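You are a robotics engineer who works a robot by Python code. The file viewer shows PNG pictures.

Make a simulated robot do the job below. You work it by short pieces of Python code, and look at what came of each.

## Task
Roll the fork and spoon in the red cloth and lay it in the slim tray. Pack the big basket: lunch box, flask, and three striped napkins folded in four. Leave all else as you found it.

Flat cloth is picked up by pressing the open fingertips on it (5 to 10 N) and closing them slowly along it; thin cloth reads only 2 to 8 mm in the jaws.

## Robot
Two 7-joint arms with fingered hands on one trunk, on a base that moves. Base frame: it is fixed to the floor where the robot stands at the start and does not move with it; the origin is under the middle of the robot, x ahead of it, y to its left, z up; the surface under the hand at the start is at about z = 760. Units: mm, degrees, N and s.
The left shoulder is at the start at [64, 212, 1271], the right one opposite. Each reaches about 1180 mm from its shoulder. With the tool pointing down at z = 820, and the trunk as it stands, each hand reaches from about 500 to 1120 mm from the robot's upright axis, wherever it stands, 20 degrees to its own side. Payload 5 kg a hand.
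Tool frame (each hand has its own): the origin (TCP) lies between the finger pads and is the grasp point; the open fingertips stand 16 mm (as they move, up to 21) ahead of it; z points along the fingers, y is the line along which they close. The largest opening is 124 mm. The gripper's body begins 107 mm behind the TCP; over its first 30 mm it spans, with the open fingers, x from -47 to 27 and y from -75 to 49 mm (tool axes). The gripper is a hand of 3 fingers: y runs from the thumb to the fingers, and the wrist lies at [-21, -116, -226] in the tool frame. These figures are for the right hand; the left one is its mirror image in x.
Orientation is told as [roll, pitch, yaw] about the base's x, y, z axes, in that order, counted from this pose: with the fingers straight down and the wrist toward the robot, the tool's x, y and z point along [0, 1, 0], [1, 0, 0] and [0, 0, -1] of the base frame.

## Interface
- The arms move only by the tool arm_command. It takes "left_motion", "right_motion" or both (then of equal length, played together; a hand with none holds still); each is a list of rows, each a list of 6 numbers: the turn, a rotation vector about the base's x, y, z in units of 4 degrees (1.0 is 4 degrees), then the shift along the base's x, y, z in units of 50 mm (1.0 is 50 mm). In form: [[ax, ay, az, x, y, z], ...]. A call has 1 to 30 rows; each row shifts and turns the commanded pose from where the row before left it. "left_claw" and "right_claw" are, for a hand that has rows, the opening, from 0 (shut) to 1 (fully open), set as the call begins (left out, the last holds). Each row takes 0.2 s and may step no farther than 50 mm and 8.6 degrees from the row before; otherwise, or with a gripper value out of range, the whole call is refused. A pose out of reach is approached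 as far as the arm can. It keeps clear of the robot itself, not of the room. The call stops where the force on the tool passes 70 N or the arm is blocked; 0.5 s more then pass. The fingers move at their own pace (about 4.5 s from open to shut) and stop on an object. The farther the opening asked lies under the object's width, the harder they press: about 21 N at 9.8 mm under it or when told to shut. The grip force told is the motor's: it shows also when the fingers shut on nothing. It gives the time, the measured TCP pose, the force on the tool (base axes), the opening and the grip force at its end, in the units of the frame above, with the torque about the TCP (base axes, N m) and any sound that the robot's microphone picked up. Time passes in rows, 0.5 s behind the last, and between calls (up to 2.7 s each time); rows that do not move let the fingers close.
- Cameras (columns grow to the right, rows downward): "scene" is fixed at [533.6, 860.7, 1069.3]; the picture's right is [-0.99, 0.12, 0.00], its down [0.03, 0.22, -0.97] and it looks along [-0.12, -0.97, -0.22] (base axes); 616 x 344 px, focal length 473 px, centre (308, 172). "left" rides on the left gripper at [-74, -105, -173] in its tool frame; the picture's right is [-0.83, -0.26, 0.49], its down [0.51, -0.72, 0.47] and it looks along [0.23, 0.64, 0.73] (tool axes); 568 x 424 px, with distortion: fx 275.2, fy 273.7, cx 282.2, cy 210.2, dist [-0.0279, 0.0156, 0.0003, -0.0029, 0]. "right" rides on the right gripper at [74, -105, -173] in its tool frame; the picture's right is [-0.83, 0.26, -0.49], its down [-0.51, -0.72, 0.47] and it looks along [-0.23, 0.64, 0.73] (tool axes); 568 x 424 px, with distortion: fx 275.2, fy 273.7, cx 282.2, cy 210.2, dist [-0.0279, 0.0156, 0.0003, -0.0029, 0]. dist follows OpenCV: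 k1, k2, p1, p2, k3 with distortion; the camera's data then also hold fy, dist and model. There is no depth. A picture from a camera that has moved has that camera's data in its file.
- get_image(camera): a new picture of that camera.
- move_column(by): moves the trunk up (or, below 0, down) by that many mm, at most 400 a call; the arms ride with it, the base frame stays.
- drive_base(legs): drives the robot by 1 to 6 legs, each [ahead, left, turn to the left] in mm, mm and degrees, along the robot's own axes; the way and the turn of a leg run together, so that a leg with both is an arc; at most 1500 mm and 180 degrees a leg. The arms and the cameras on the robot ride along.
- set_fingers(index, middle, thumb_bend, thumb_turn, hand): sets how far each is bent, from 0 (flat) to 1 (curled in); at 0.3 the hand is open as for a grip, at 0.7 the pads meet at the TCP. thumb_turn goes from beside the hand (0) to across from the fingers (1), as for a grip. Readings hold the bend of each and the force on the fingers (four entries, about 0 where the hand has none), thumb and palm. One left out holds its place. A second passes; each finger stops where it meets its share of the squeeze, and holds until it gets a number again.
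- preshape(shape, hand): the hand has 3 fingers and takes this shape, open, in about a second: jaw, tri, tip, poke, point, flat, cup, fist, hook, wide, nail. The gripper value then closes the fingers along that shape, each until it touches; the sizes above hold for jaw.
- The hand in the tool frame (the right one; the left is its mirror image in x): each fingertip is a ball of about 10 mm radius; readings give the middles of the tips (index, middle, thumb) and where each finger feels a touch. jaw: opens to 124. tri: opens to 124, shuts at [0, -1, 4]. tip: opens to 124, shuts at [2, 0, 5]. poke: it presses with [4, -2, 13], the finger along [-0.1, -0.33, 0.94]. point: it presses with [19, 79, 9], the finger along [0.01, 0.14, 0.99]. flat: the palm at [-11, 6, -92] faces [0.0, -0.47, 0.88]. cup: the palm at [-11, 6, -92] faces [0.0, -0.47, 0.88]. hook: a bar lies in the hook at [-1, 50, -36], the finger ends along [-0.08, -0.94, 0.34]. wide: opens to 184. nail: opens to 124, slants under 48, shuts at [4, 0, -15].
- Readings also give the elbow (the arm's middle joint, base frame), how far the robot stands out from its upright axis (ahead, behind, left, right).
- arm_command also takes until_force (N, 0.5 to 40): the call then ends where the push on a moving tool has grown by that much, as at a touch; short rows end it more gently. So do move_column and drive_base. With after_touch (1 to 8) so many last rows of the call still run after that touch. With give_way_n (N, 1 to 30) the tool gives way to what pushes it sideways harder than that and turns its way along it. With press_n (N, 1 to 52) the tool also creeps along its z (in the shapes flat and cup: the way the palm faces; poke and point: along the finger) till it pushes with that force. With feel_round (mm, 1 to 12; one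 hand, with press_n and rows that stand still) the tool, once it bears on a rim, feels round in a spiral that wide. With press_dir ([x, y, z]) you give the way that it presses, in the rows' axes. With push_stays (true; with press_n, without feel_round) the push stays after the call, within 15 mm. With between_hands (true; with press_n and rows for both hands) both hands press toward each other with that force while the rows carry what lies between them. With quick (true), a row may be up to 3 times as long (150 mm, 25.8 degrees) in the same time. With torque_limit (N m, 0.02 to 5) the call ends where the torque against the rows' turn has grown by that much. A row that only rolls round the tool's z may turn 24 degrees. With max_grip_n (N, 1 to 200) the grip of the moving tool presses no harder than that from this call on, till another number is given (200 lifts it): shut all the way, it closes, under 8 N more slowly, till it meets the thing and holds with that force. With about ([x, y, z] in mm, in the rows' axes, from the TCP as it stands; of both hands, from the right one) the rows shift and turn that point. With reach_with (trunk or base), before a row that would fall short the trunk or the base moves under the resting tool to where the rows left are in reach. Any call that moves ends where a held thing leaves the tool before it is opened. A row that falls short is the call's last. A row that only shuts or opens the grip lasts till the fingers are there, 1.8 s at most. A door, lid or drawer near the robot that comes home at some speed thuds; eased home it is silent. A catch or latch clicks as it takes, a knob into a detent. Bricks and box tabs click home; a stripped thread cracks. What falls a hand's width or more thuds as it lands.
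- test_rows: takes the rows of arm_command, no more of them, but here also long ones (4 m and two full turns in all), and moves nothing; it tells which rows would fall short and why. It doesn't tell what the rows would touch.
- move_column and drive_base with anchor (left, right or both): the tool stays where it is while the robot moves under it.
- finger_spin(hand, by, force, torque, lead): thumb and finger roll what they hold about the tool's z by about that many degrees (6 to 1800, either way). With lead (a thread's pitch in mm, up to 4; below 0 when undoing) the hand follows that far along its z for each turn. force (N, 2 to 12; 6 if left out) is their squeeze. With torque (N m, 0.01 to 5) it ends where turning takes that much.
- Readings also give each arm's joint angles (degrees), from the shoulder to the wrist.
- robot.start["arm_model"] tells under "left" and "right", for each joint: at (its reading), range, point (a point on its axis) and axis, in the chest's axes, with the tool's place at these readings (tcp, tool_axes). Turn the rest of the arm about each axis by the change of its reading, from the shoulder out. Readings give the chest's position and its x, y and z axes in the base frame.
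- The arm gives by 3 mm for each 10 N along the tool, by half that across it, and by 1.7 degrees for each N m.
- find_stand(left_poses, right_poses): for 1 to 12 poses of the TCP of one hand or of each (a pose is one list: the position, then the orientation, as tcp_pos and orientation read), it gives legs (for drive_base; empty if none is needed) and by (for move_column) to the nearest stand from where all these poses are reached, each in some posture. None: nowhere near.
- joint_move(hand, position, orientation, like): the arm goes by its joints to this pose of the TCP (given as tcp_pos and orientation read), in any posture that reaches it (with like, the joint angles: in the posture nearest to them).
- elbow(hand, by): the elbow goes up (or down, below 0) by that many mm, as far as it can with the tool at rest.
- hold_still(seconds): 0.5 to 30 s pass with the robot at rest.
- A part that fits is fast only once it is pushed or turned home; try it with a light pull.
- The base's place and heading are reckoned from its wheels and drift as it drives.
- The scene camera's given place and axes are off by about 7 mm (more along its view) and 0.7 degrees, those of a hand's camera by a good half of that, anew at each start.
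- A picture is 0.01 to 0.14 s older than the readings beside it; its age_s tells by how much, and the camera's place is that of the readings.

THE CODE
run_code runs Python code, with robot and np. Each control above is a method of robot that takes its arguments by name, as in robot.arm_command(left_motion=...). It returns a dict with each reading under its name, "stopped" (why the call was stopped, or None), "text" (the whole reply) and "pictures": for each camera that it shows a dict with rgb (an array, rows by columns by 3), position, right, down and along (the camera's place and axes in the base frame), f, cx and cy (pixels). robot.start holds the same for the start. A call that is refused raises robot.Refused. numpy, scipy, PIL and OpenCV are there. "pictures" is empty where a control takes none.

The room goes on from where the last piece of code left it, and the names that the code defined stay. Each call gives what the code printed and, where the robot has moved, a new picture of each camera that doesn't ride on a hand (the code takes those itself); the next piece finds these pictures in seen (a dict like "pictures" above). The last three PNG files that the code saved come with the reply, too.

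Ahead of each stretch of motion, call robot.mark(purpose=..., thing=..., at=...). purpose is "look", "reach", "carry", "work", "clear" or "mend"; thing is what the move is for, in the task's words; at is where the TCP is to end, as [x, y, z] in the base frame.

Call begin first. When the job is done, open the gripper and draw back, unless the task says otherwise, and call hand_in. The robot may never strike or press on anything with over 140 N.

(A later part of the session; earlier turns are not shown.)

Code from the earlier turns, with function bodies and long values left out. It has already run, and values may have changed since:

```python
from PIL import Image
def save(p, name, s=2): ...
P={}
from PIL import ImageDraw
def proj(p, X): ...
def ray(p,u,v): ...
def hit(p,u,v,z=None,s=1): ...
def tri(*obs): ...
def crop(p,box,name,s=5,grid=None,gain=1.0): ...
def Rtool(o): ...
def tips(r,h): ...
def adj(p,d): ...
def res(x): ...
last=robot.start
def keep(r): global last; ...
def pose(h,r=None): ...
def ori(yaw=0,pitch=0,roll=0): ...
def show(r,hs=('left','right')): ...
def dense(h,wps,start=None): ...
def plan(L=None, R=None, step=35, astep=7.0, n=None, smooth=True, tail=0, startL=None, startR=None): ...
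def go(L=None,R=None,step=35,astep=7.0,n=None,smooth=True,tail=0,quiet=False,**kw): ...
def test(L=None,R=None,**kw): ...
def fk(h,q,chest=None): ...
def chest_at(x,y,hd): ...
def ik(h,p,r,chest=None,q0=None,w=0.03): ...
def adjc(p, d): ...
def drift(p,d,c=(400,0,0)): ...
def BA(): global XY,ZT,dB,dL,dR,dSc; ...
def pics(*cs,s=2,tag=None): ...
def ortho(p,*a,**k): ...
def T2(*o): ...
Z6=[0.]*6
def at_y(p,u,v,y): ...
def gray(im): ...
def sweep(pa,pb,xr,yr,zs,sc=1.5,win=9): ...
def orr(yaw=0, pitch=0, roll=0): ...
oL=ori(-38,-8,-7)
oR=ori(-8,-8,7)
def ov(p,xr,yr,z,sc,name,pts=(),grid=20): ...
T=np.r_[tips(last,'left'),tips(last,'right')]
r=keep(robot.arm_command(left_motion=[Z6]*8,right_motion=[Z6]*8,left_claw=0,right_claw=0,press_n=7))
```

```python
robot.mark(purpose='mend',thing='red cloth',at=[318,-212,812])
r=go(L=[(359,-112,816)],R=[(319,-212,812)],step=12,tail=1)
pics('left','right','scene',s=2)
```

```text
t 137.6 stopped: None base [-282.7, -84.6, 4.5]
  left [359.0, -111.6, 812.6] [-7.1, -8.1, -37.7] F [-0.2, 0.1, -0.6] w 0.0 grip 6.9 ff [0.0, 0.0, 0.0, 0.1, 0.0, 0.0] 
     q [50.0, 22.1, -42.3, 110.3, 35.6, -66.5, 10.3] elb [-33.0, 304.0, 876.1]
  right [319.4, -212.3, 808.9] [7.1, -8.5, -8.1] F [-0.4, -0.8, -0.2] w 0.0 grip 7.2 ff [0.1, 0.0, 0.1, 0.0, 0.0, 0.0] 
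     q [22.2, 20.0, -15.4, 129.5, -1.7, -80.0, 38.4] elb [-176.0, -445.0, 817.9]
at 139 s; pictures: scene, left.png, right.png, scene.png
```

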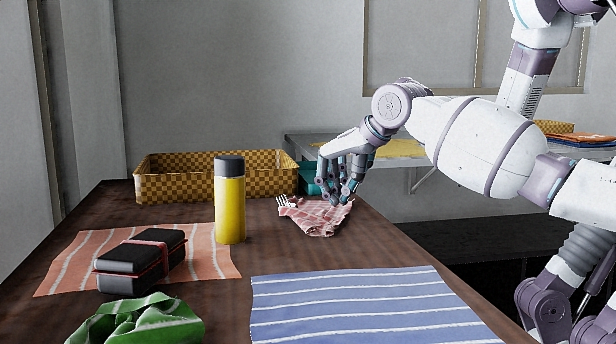

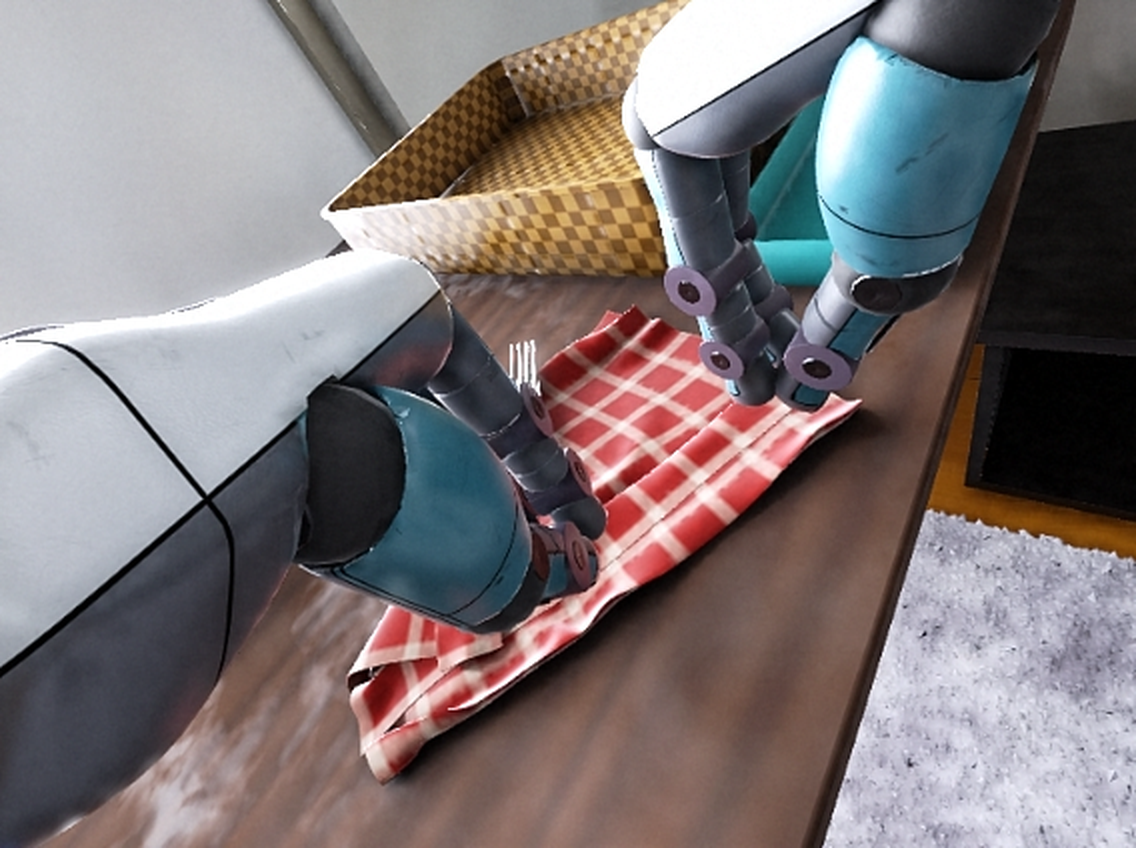

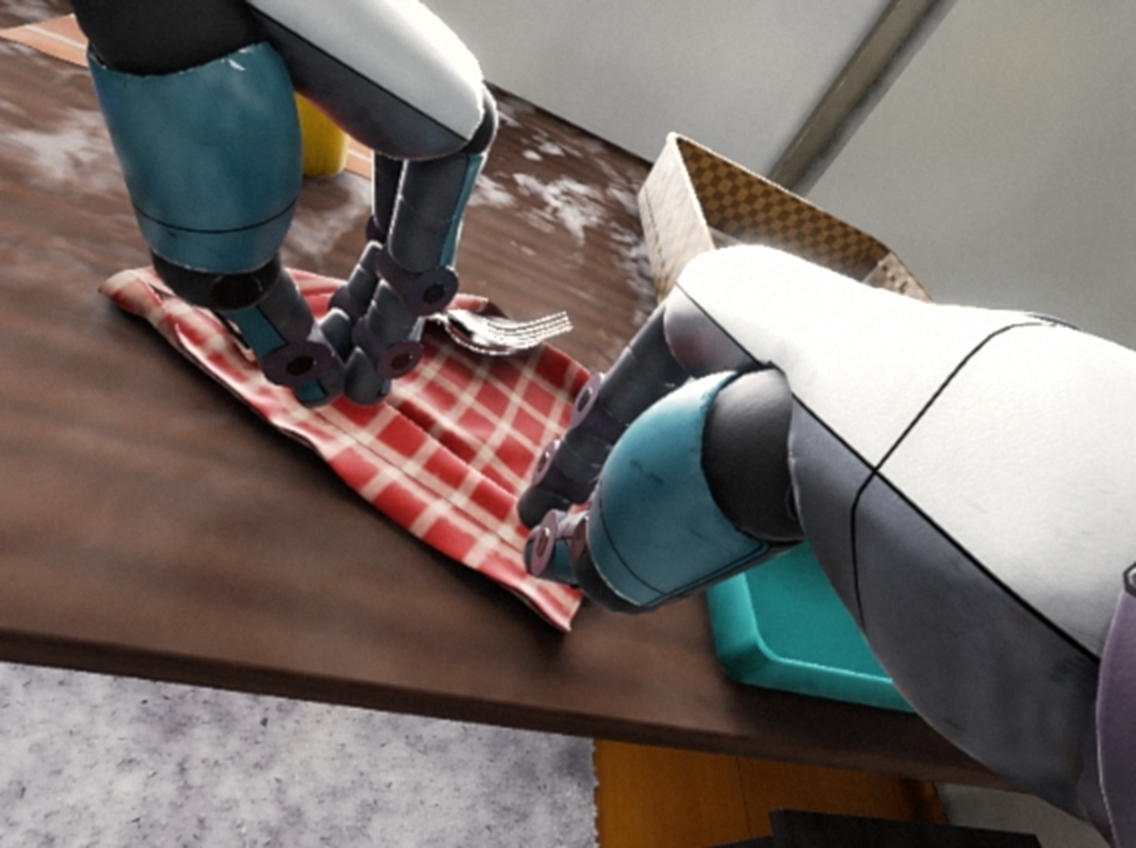

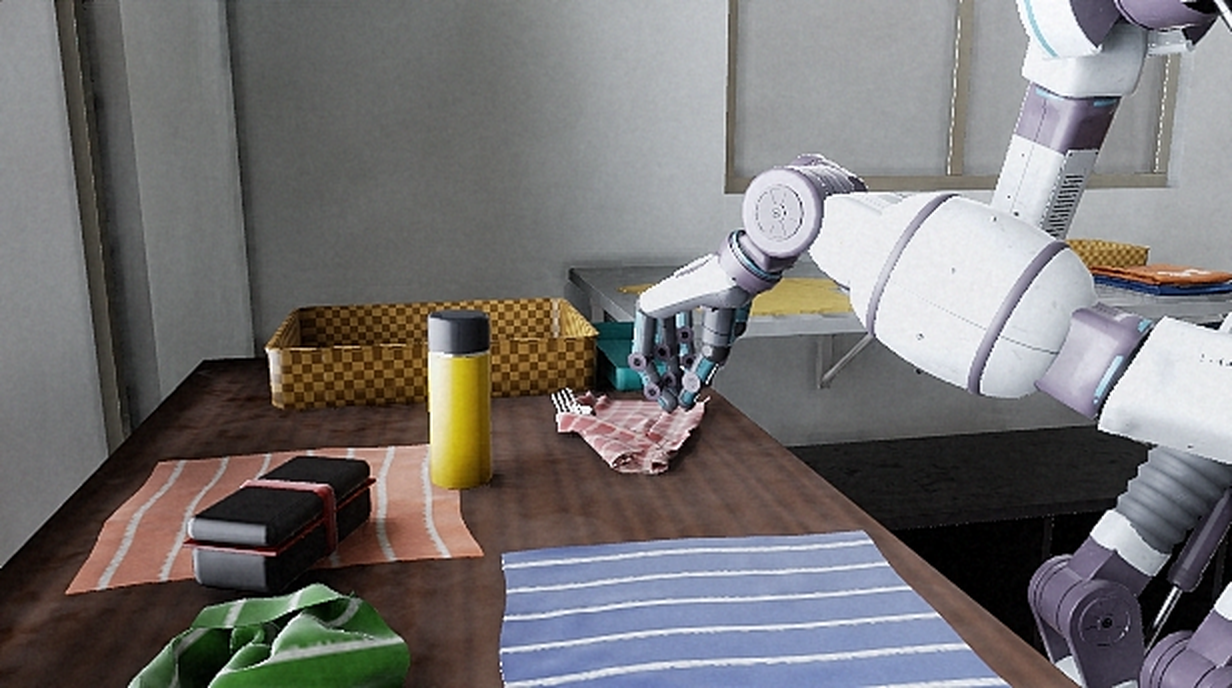

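```python
T=np.r_[tips(last,'left'),tips(last,'right')]
ov(P['right'],(260,540),(-310,40),766,3,'oR.png',T)
ov(P['left'],(260,540),(-310,40),766,3,'oL.png',T)
crop(P['scene'],(265,180,365,245),'c1.png',11)
```

```text
at 139 s; pictures: oR.png, oL.png, c1.png
```

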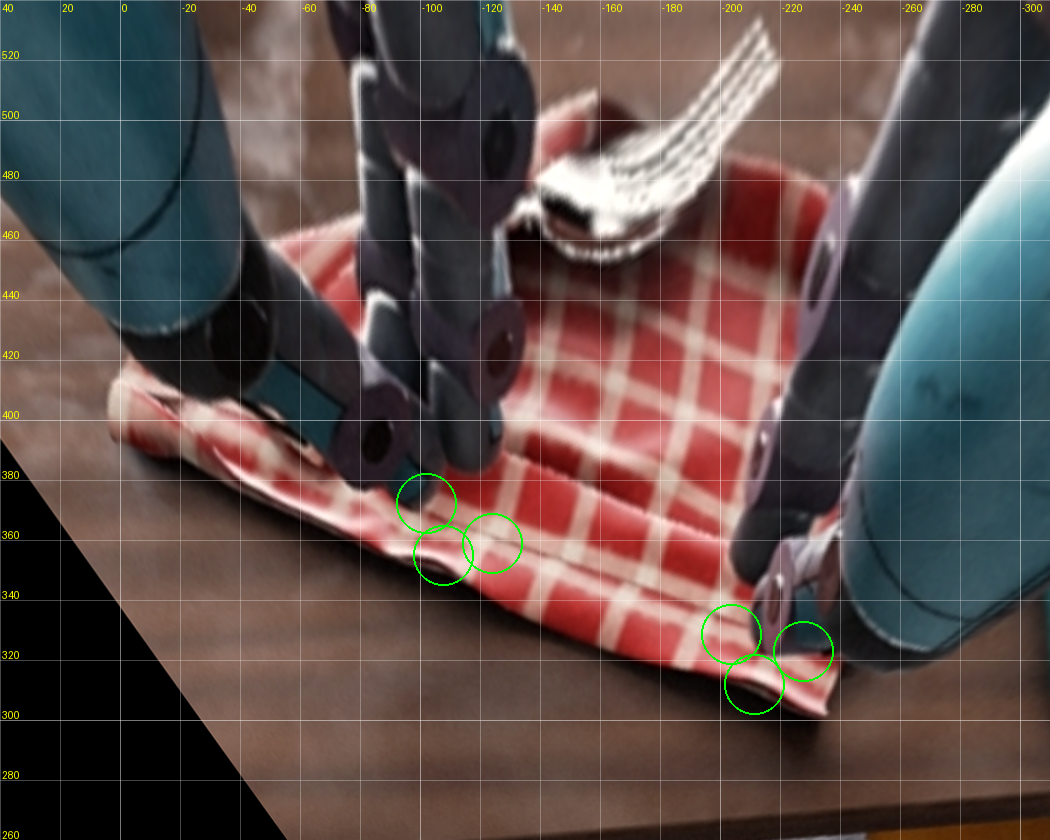

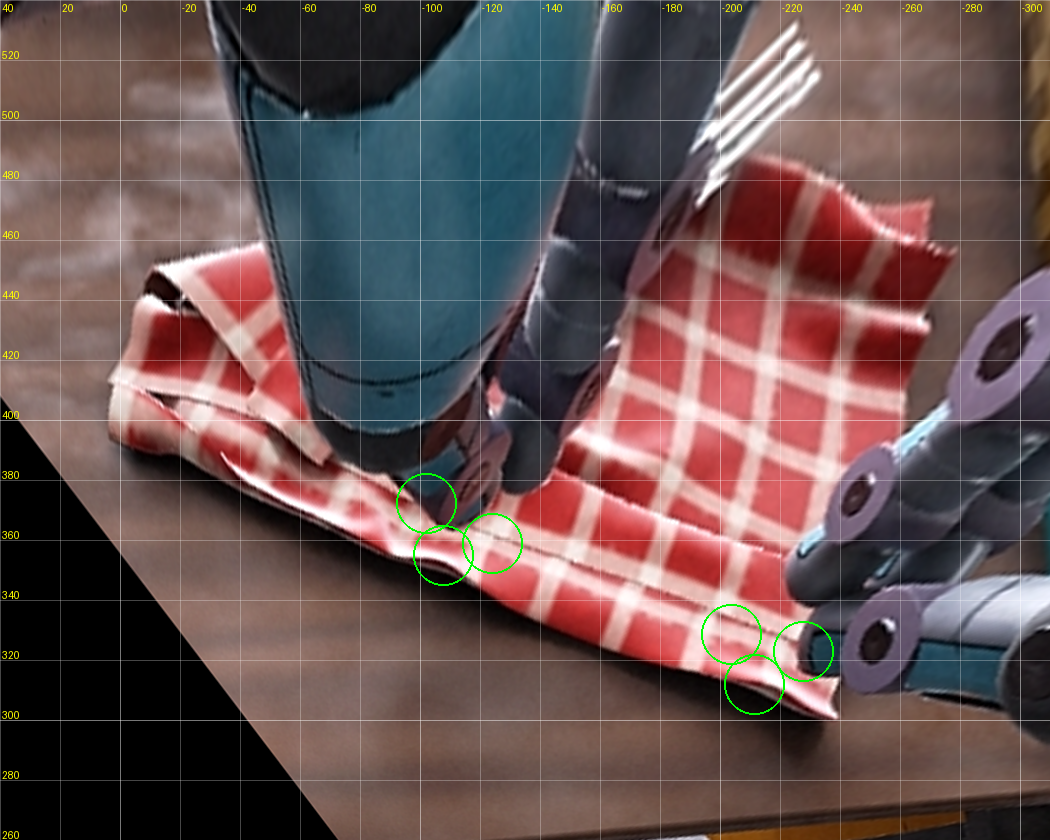

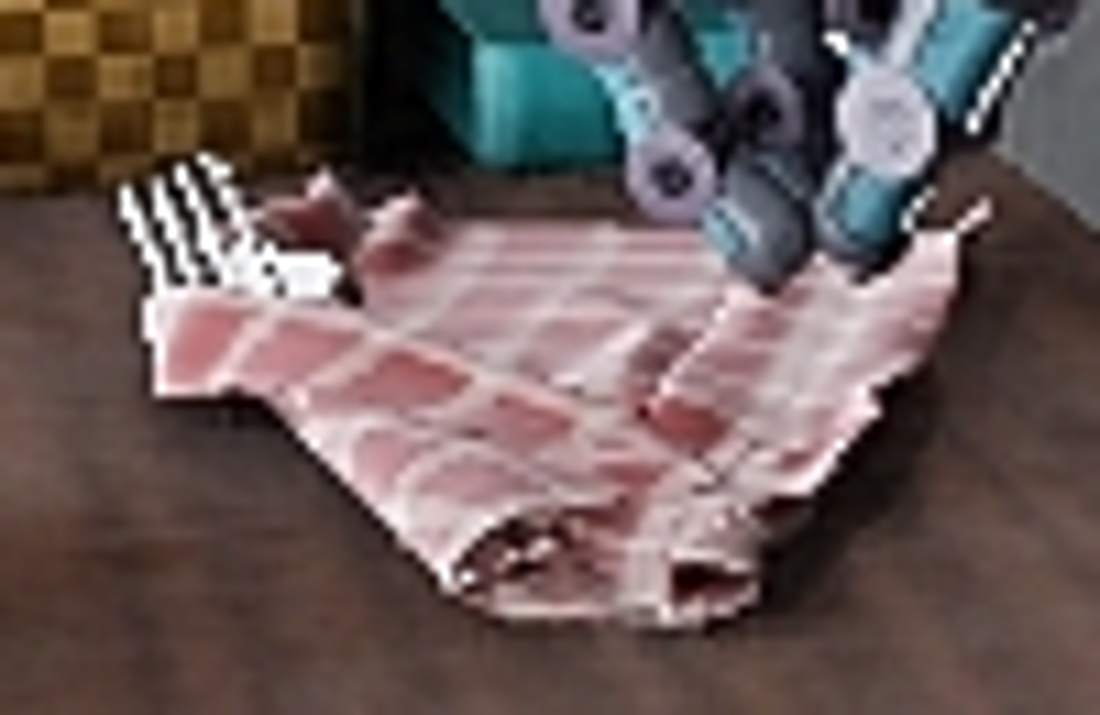

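```python
oL=ori(-37,-3,-4); oR=ori(-8,-3,4)
robot.mark(purpose='mend',thing='red cloth',at=[338,-216,778])
r=go(L=[((372,-116,808),oL),((374,-117,783),oL)],R=[((335,-215,804),oR),((338,-216,779),oR)],step=[4,12],astep=2,left_claw=0.38,right_claw=0.38,quiet=True)
r=keep(robot.arm_command(left_motion=[Z6]*3,right_motion=[Z6]*3,press_n=8)); show(r)
print(tips(r,'left').round(1),tips(r,'right').round(1))
r=keep(robot.arm_command(left_motion=[Z6]*9,right_motion=[Z6]*9,left_claw=0,right_claw=0,press_n=8)); show(r)
pics('left','right',s=2)
```

```text
t 141.8 stopped: None base [-282.6, -84.6, 4.5]
  left [373.6, -116.8, 781.4] [-4.2, -2.7, -37.0] F [0.0, 1.0, 6.9] w 46.8 grip 0.1 ff [0.1, 0.0, 0.0, 0.1, 7.1, 0.0] 
     q [52.4, 19.3, -45.1, 104.9, 32.2, -69.9, 10.7] elb [-12.2, 282.8, 878.0]
  right [338.0, -216.0, 777.5] [3.9, -2.3, -7.8] F [-0.8, -1.0, 9.9] w 47.3 grip 0.0 ff [0.0, 0.0, 0.1, 0.0, 9.9, 0.1] 
     q [26.5, 19.2, -16.1, 123.0, 0.7, -84.2, 36.2] elb [-141.9, -436.0, 817.9]
[[ 394.6 -144.   778.9]
 [ 409.5 -123.4  776.4]
 [ 347.2  -96.2  776. ]] [[ 372.4 -210.8  774.7]
 [ 368.8 -235.8  773.1]
 [ 305.  -210.9  771.7]]
t 146.4 stopped: None base [-282.7, -84.6, 4.5]
  left [373.3, -118.1, 781.6] [-4.3, -3.0, -36.9] F [-2.3, -0.9, 8.8] w 0.0 grip 21.0 ff [0.0, 0.0, 0.1, 0.0, 4.1, 0.1] 
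     q [52.2, 19.3, -45.1, 105.0, 32.1, -69.5, 10.8] elb [-12.9, 283.0, 877.0]
  right [337.8, -214.7, 777.7] [4.0, -2.6, -7.8] F [-0.6, 1.9, 6.2] w 0.0 grip 21.2 ff [0.0, 0.0, 0.0, 0.0, 4.8, 0.1] 
     q [26.3, 19.1, -16.2, 123.1, 0.3, -83.8, 36.3] elb [-144.0, -434.9, 818.1]
at 146 s; pictures: scene, left.png, right.png
```

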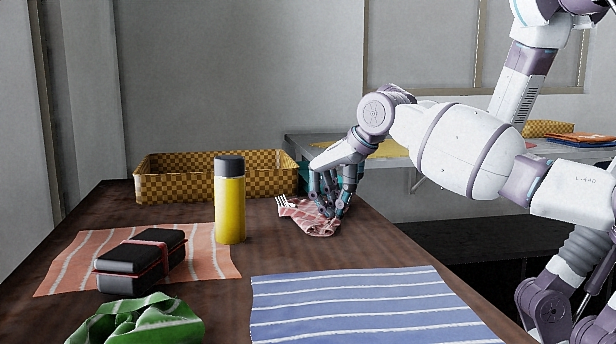

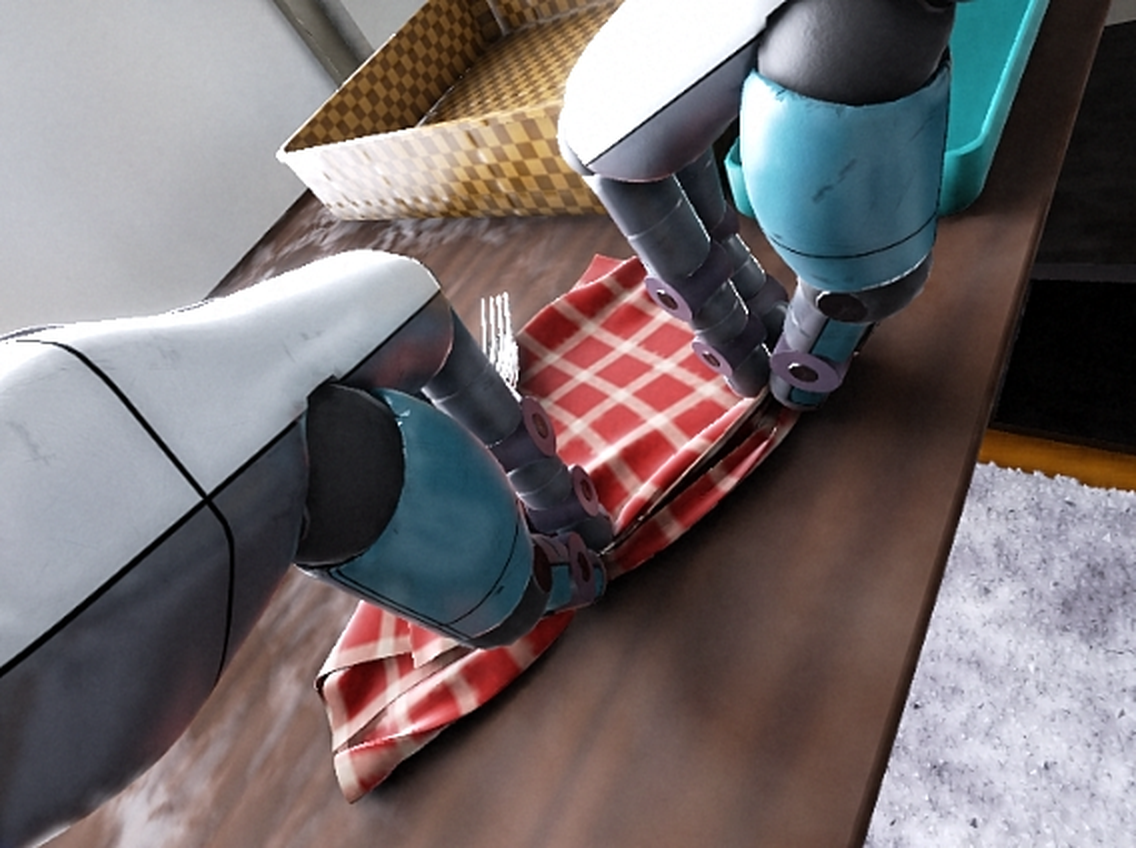

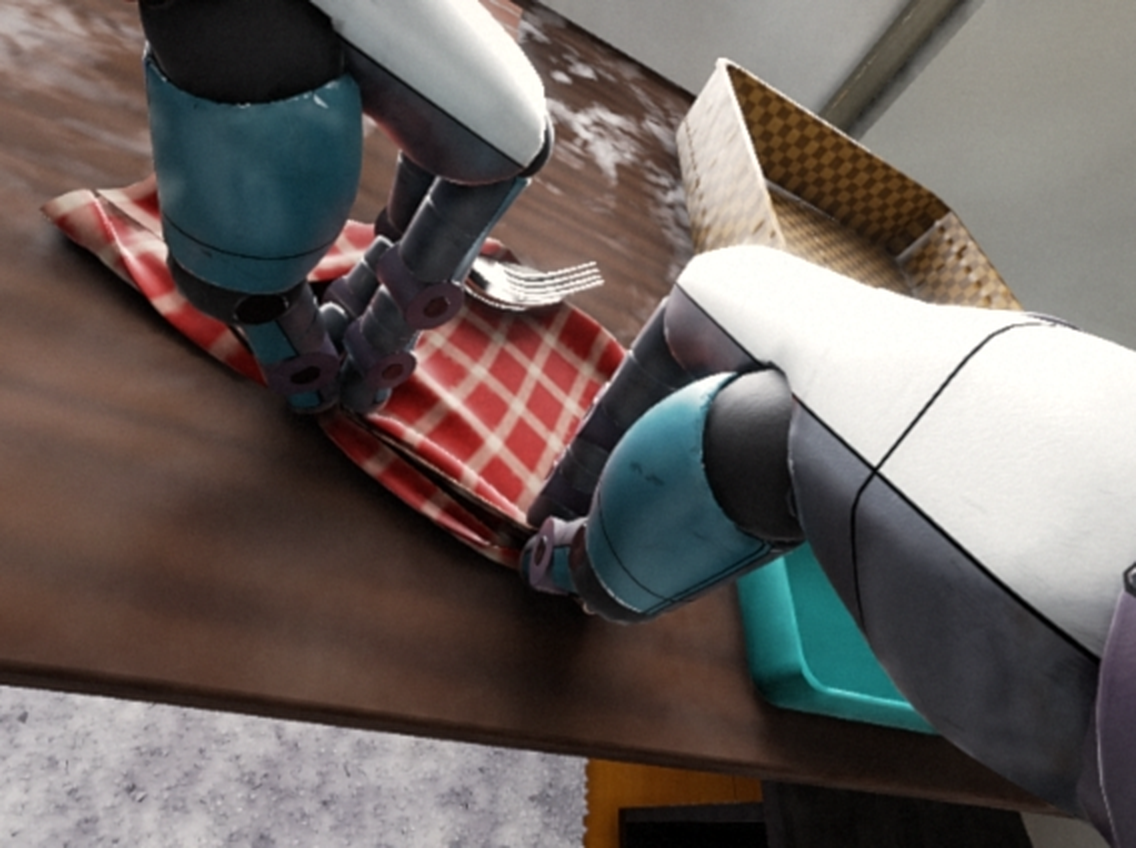

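```python
robot.mark(purpose='mend',thing='red cloth',at=[392,-228,868])
r=go(L=[(382,-120,825),(422,-130,872)],R=[(348,-217,821),(392,-228,868)],step=14,tail=1)
pics('left','right','scene',s=2)
```

```text
t 148.6 stopped: None base [-282.7, -84.6, 4.5]
  left [422.8, -129.3, 867.5] [-4.2, -3.0, -37.0] F [-0.3, -0.1, -0.5] w 0.0 grip 21.1 ff [0.0, 0.0, 0.0, 0.1, 0.0, 0.0] 
     q [60.7, 15.7, -43.0, 102.6, 36.0, -76.6, 11.0] elb [50.1, 259.8, 911.9]
  right [392.6, -228.7, 864.0] [3.8, -2.7, -7.8] F [-0.5, -0.1, -0.6] w 0.0 grip 21.4 ff [0.1, 0.0, 0.0, 0.0, 0.1, 0.0] 
     q [37.3, 18.7, -13.5, 122.3, 5.5, -93.3, 32.6] elb [-59.0, -425.9, 835.1]
at 150 s; pictures: scene, left.png, right.png, scene.png
```

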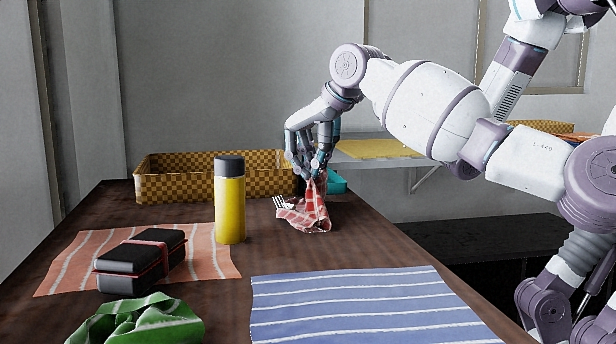

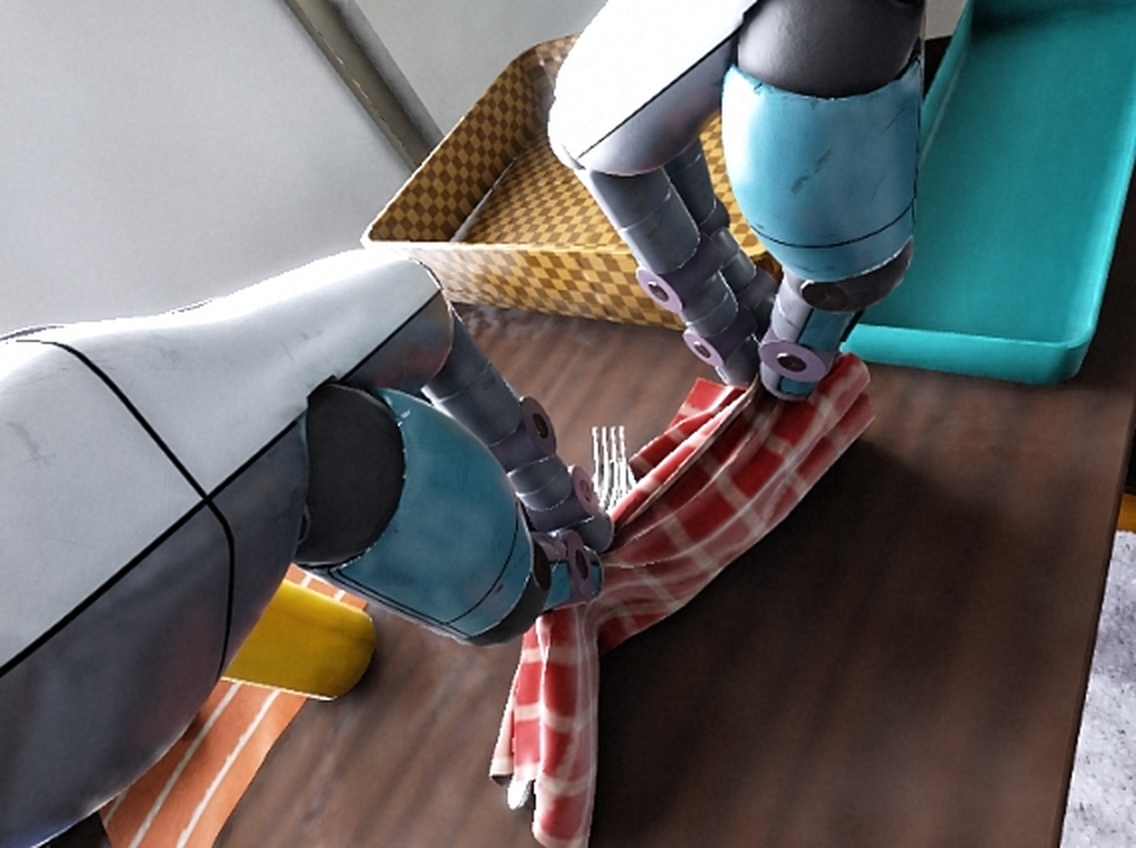

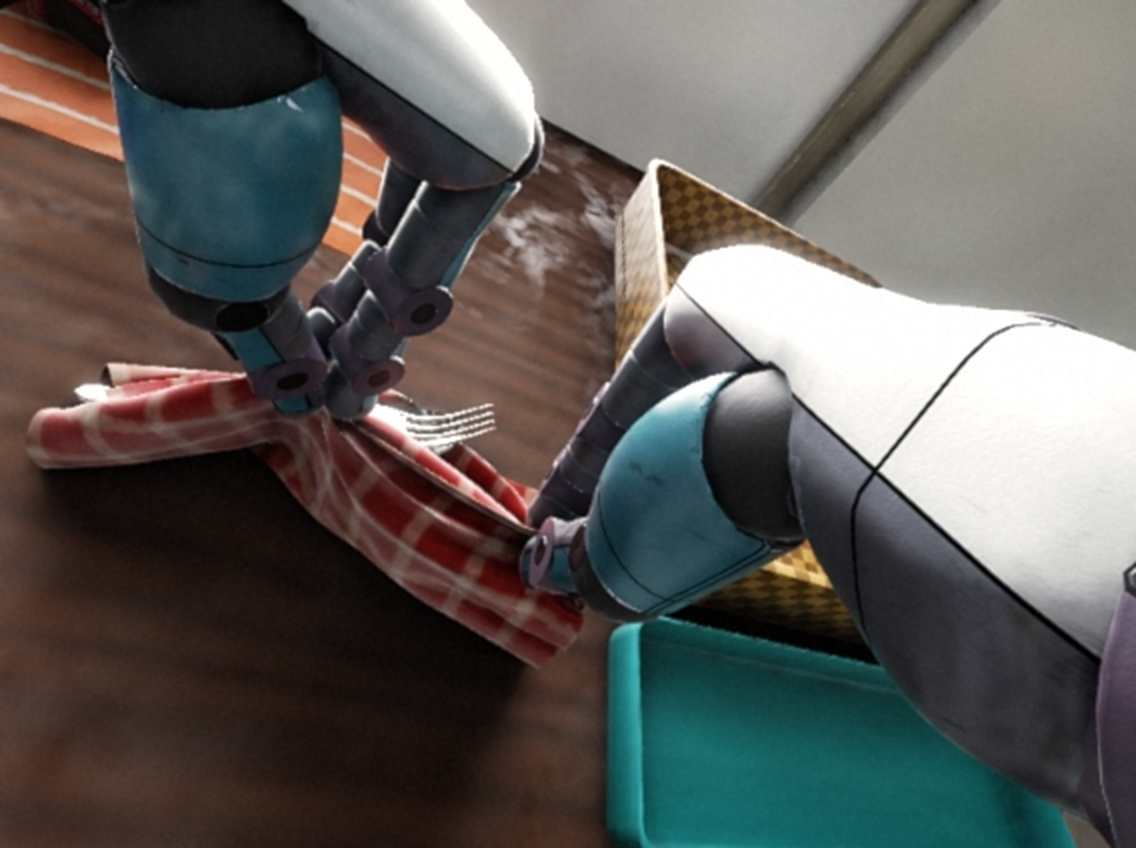

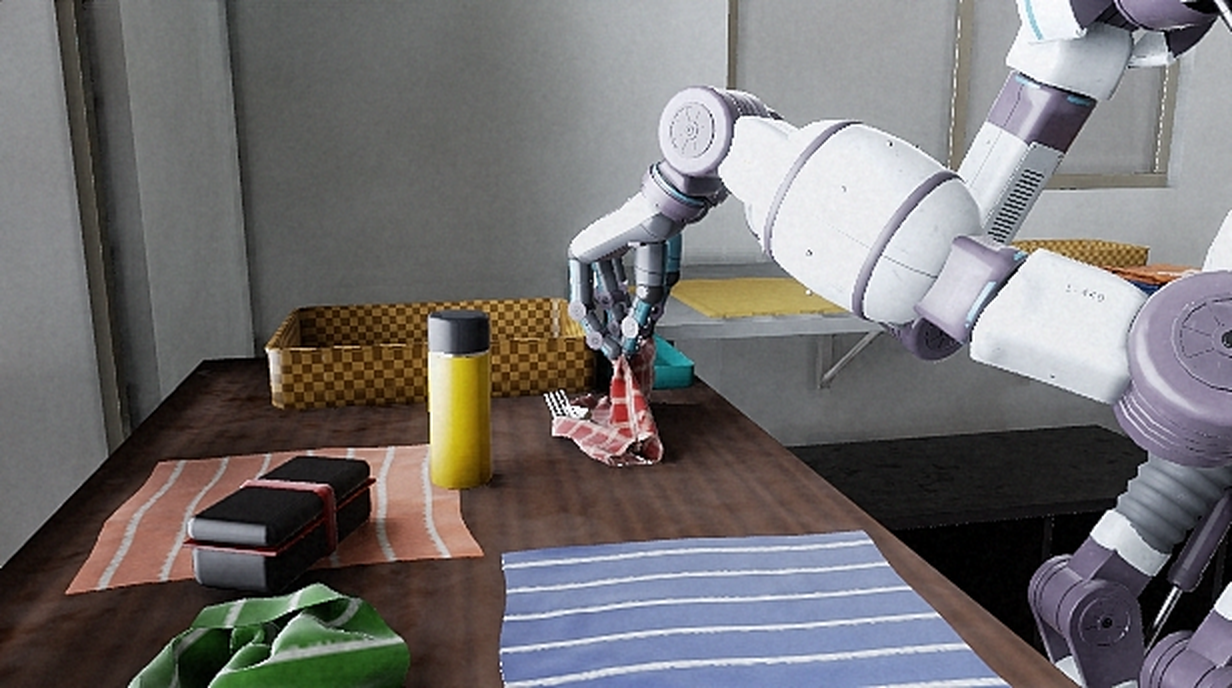

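```python
crop(P['scene'],(265,165,345,245),'c1.png',11)
print('handle end',T2((P['left'],517,806),(P['right'],76,392)))
print('tines',T2((P['left'],609,427),(P['right'],494,417)))
ov(P['right'],(300,580),(-310,40),766,3,'oR.png')
ov(P['left'],(300,580),(-310,40),766,3,'oL.png')
```

```text
handle end (array([427.5, -22.8, 772.5]), array([0.7, 0.7]))
tines (array([ 480.5, -201.7,  803.7]), array([0.3, 0.3]))
at 150 s; pictures: c1.png, oR.png, oL.png
```

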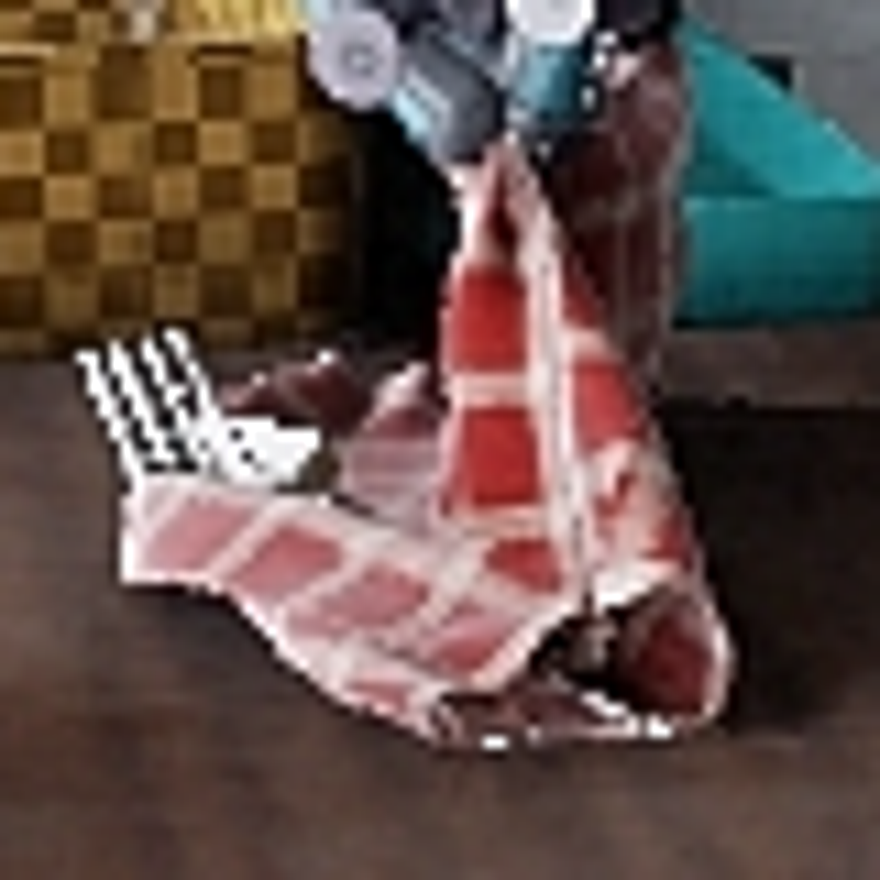

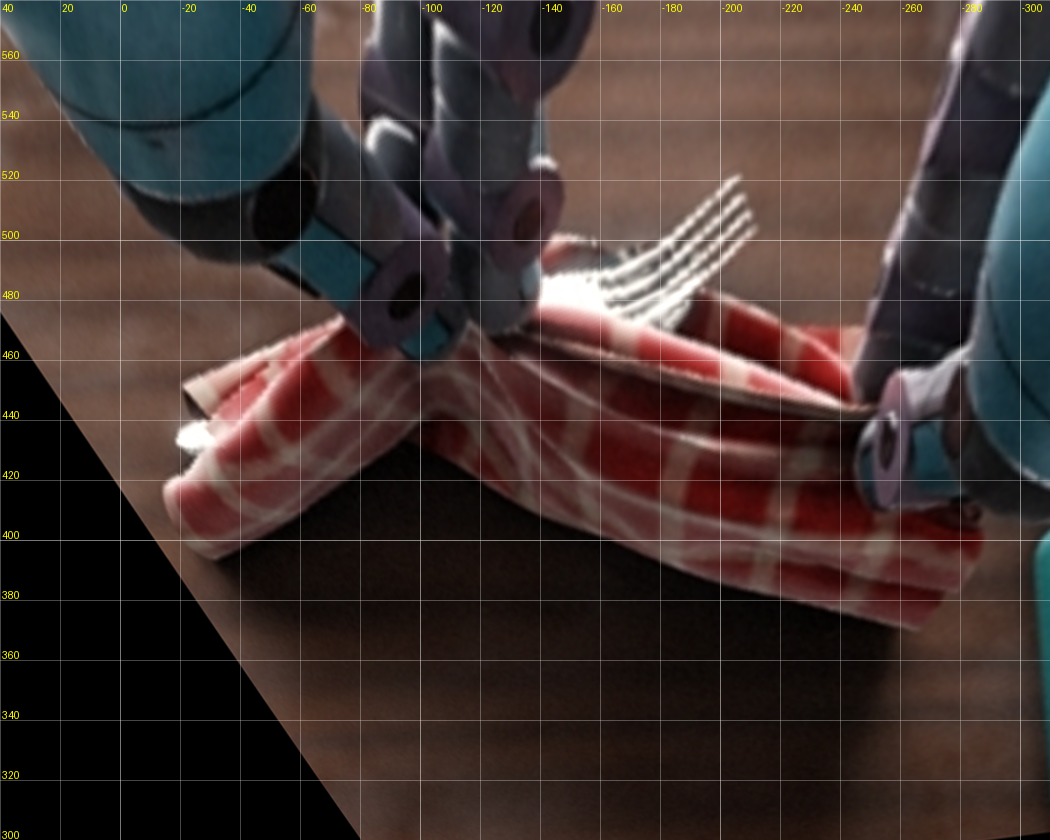

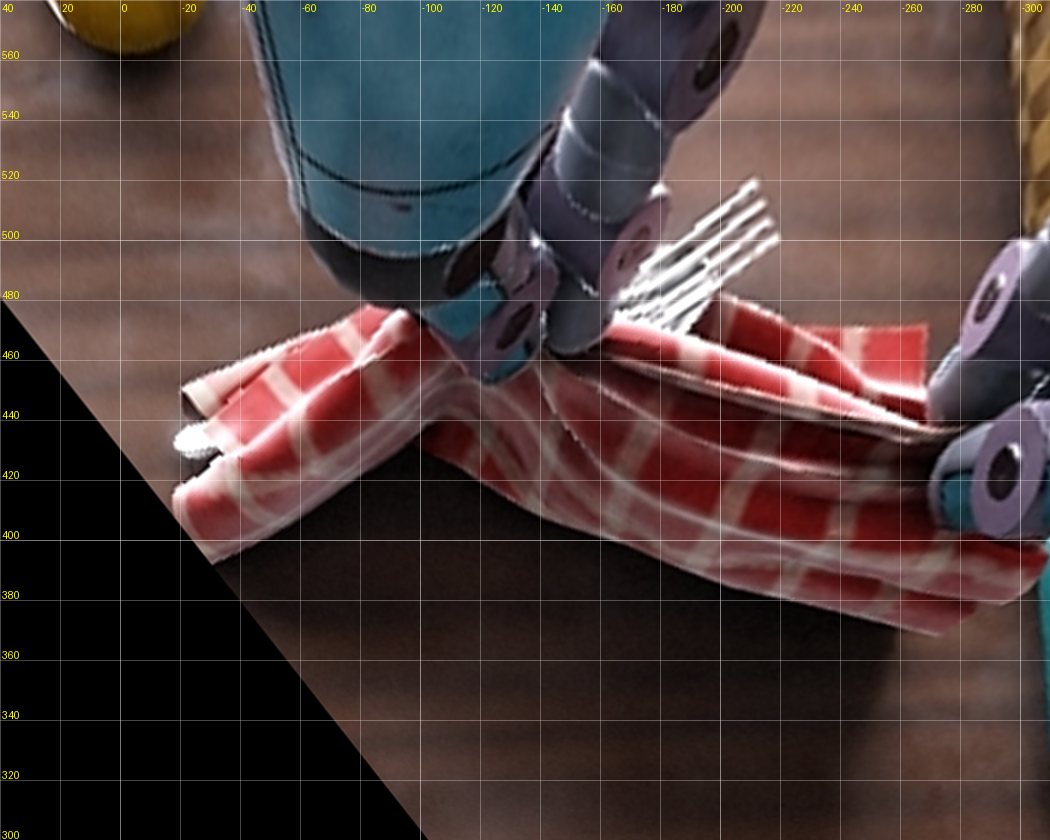

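```python
oL2=ori(-28,-10,-4); oR2=ori(5,-10,4)
L=[((475,-135,915),ori(-32,-7,-4)),((505,-138,965),oL2)]; R=[((458,-239,911),ori(-1,-7,4)),((497,-244,961),oR2)]
test(L=L+[((515,-138,1060),oL2)],R=R+[((512,-244,1056),oR2)])
robot.mark(purpose='mend',thing='red cloth',at=[497,-244,961])
r=go(L=L,R=R,step=12,tail=1)
pics('left','right','scene',s=2)
```

```text
6 rows: every row is in reach
left fingertips at the last pose, as now bent (base frame): [[512.0, -148.0, 1056.0], [521.0, -125.0, 1055.0], [507.0, -133.0, 1053.0]]
right fingertips at the last pose, as now bent (base frame): [[518.0, -240.0, 1052.0], [515.0, -260.0, 1051.0], [501.0, -246.0, 1050.0]]
t 155.6 stopped: None base [-282.7, -84.6, 4.5]
  left [505.1, -138.4, 964.5] [-3.7, -10.0, -28.0] F [-0.2, -0.7, -0.5] w 0.0 grip 20.5 ff [0.0, 0.1, 0.0, 0.0, 0.1, 0.0] 
     q [69.1, 12.2, -41.4, 98.2, 31.4, -75.8, 18.4] elb [105.1, 235.9, 956.1]
  right [497.4, -244.7, 961.2] [4.4, -10.0, 5.0] F [-0.5, 0.2, -0.1] w 0.0 grip 21.2 ff [0.1, 0.0, 0.1, 0.0, 0.0, 0.0] 
     q [50.4, 22.3, -10.9, 113.5, 19.9, -86.6, 20.3] elb [35.1, -449.0, 888.1]
at 157 s; pictures: scene, left.png, right.png, scene.png
```

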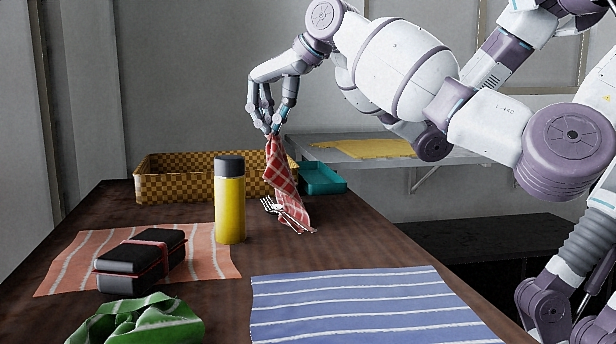

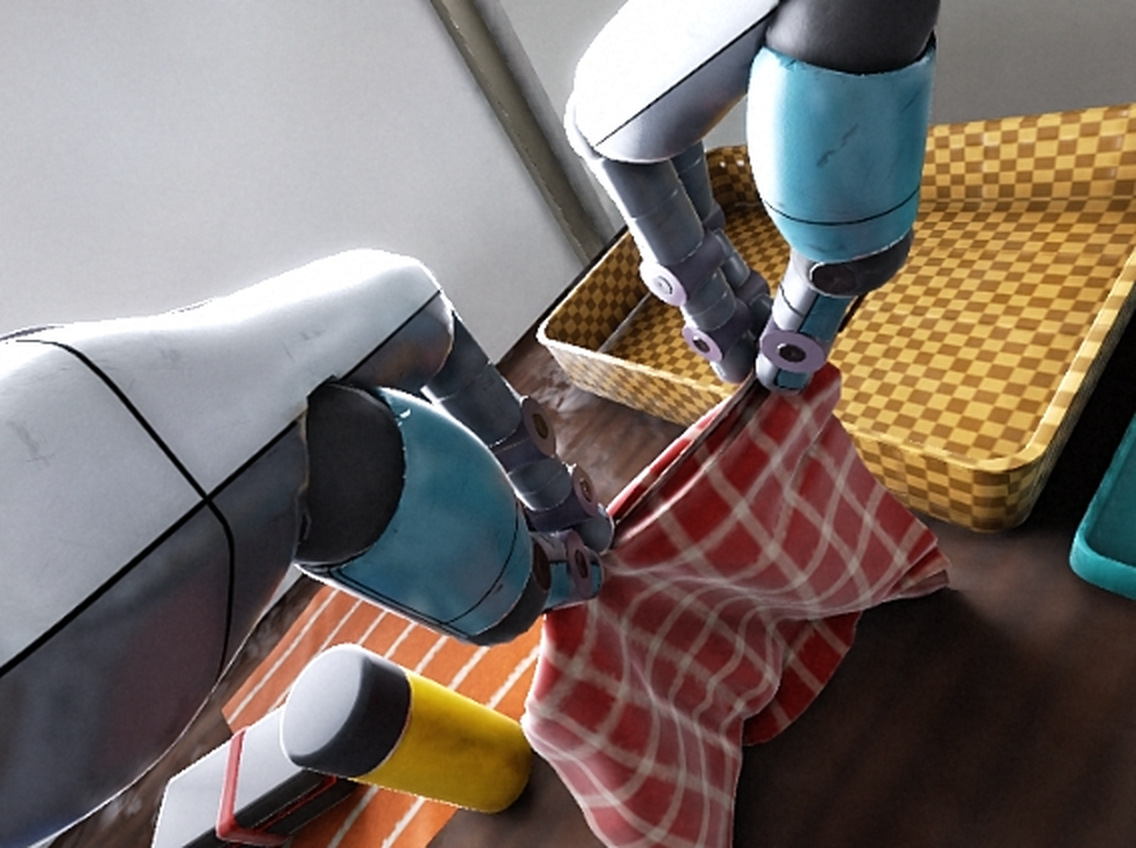

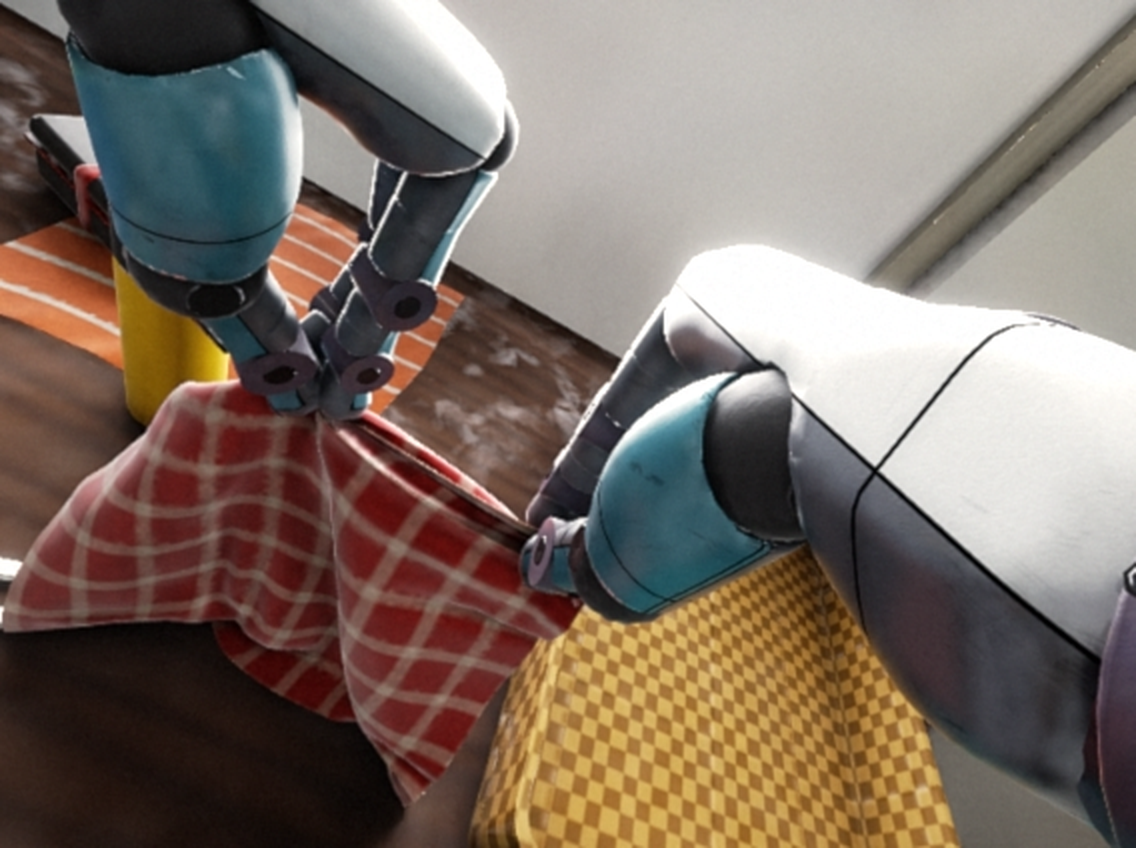

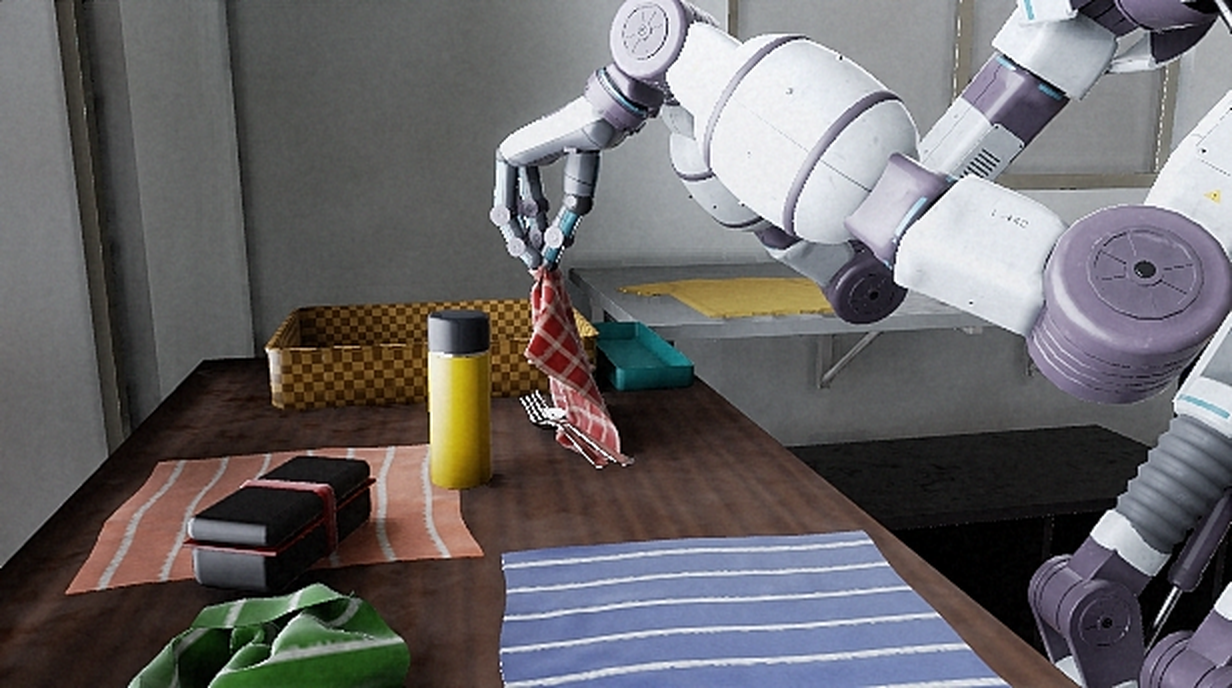

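```python
crop(P['scene'],(245,125,335,245),'c1.png',8)
print('far-right corner',T2((P['left'],949,583),(P['right'],407,804)))
print('mid bottom',hit(P['right'],217,622,762,2),hit(P['right'],345,720,762,2), hit(P['left'],750,743,762,2),hit(P['left'],860,615,762,2))
print('left corner',hit(P['right'],4,631,764,2),hit(P['right'],5,570,766,2))
ov(P['right'],(340,580),(-310,40),763,3,'oR.png')
ov(P['left'],(340,580),(-310,40),763,3,'oL.png')
```

```text
far-right corner (array([ 438.3, -264.1,  783.4]), array([1.2, 1.2]))
mid bottom [ 480.39551405 -125.7161994   762.        ] [ 466.68480537 -216.25039291  762.        ] [ 474.94043205 -129.74289562  762.        ] [ 468.81262172 -228.04316559  762.        ]
left corner [433.35418027 -52.21820288 764.        ] [455.07637659 -28.83231254 766.        ]
at 157 s; pictures: c1.png, oR.png, oL.png
```

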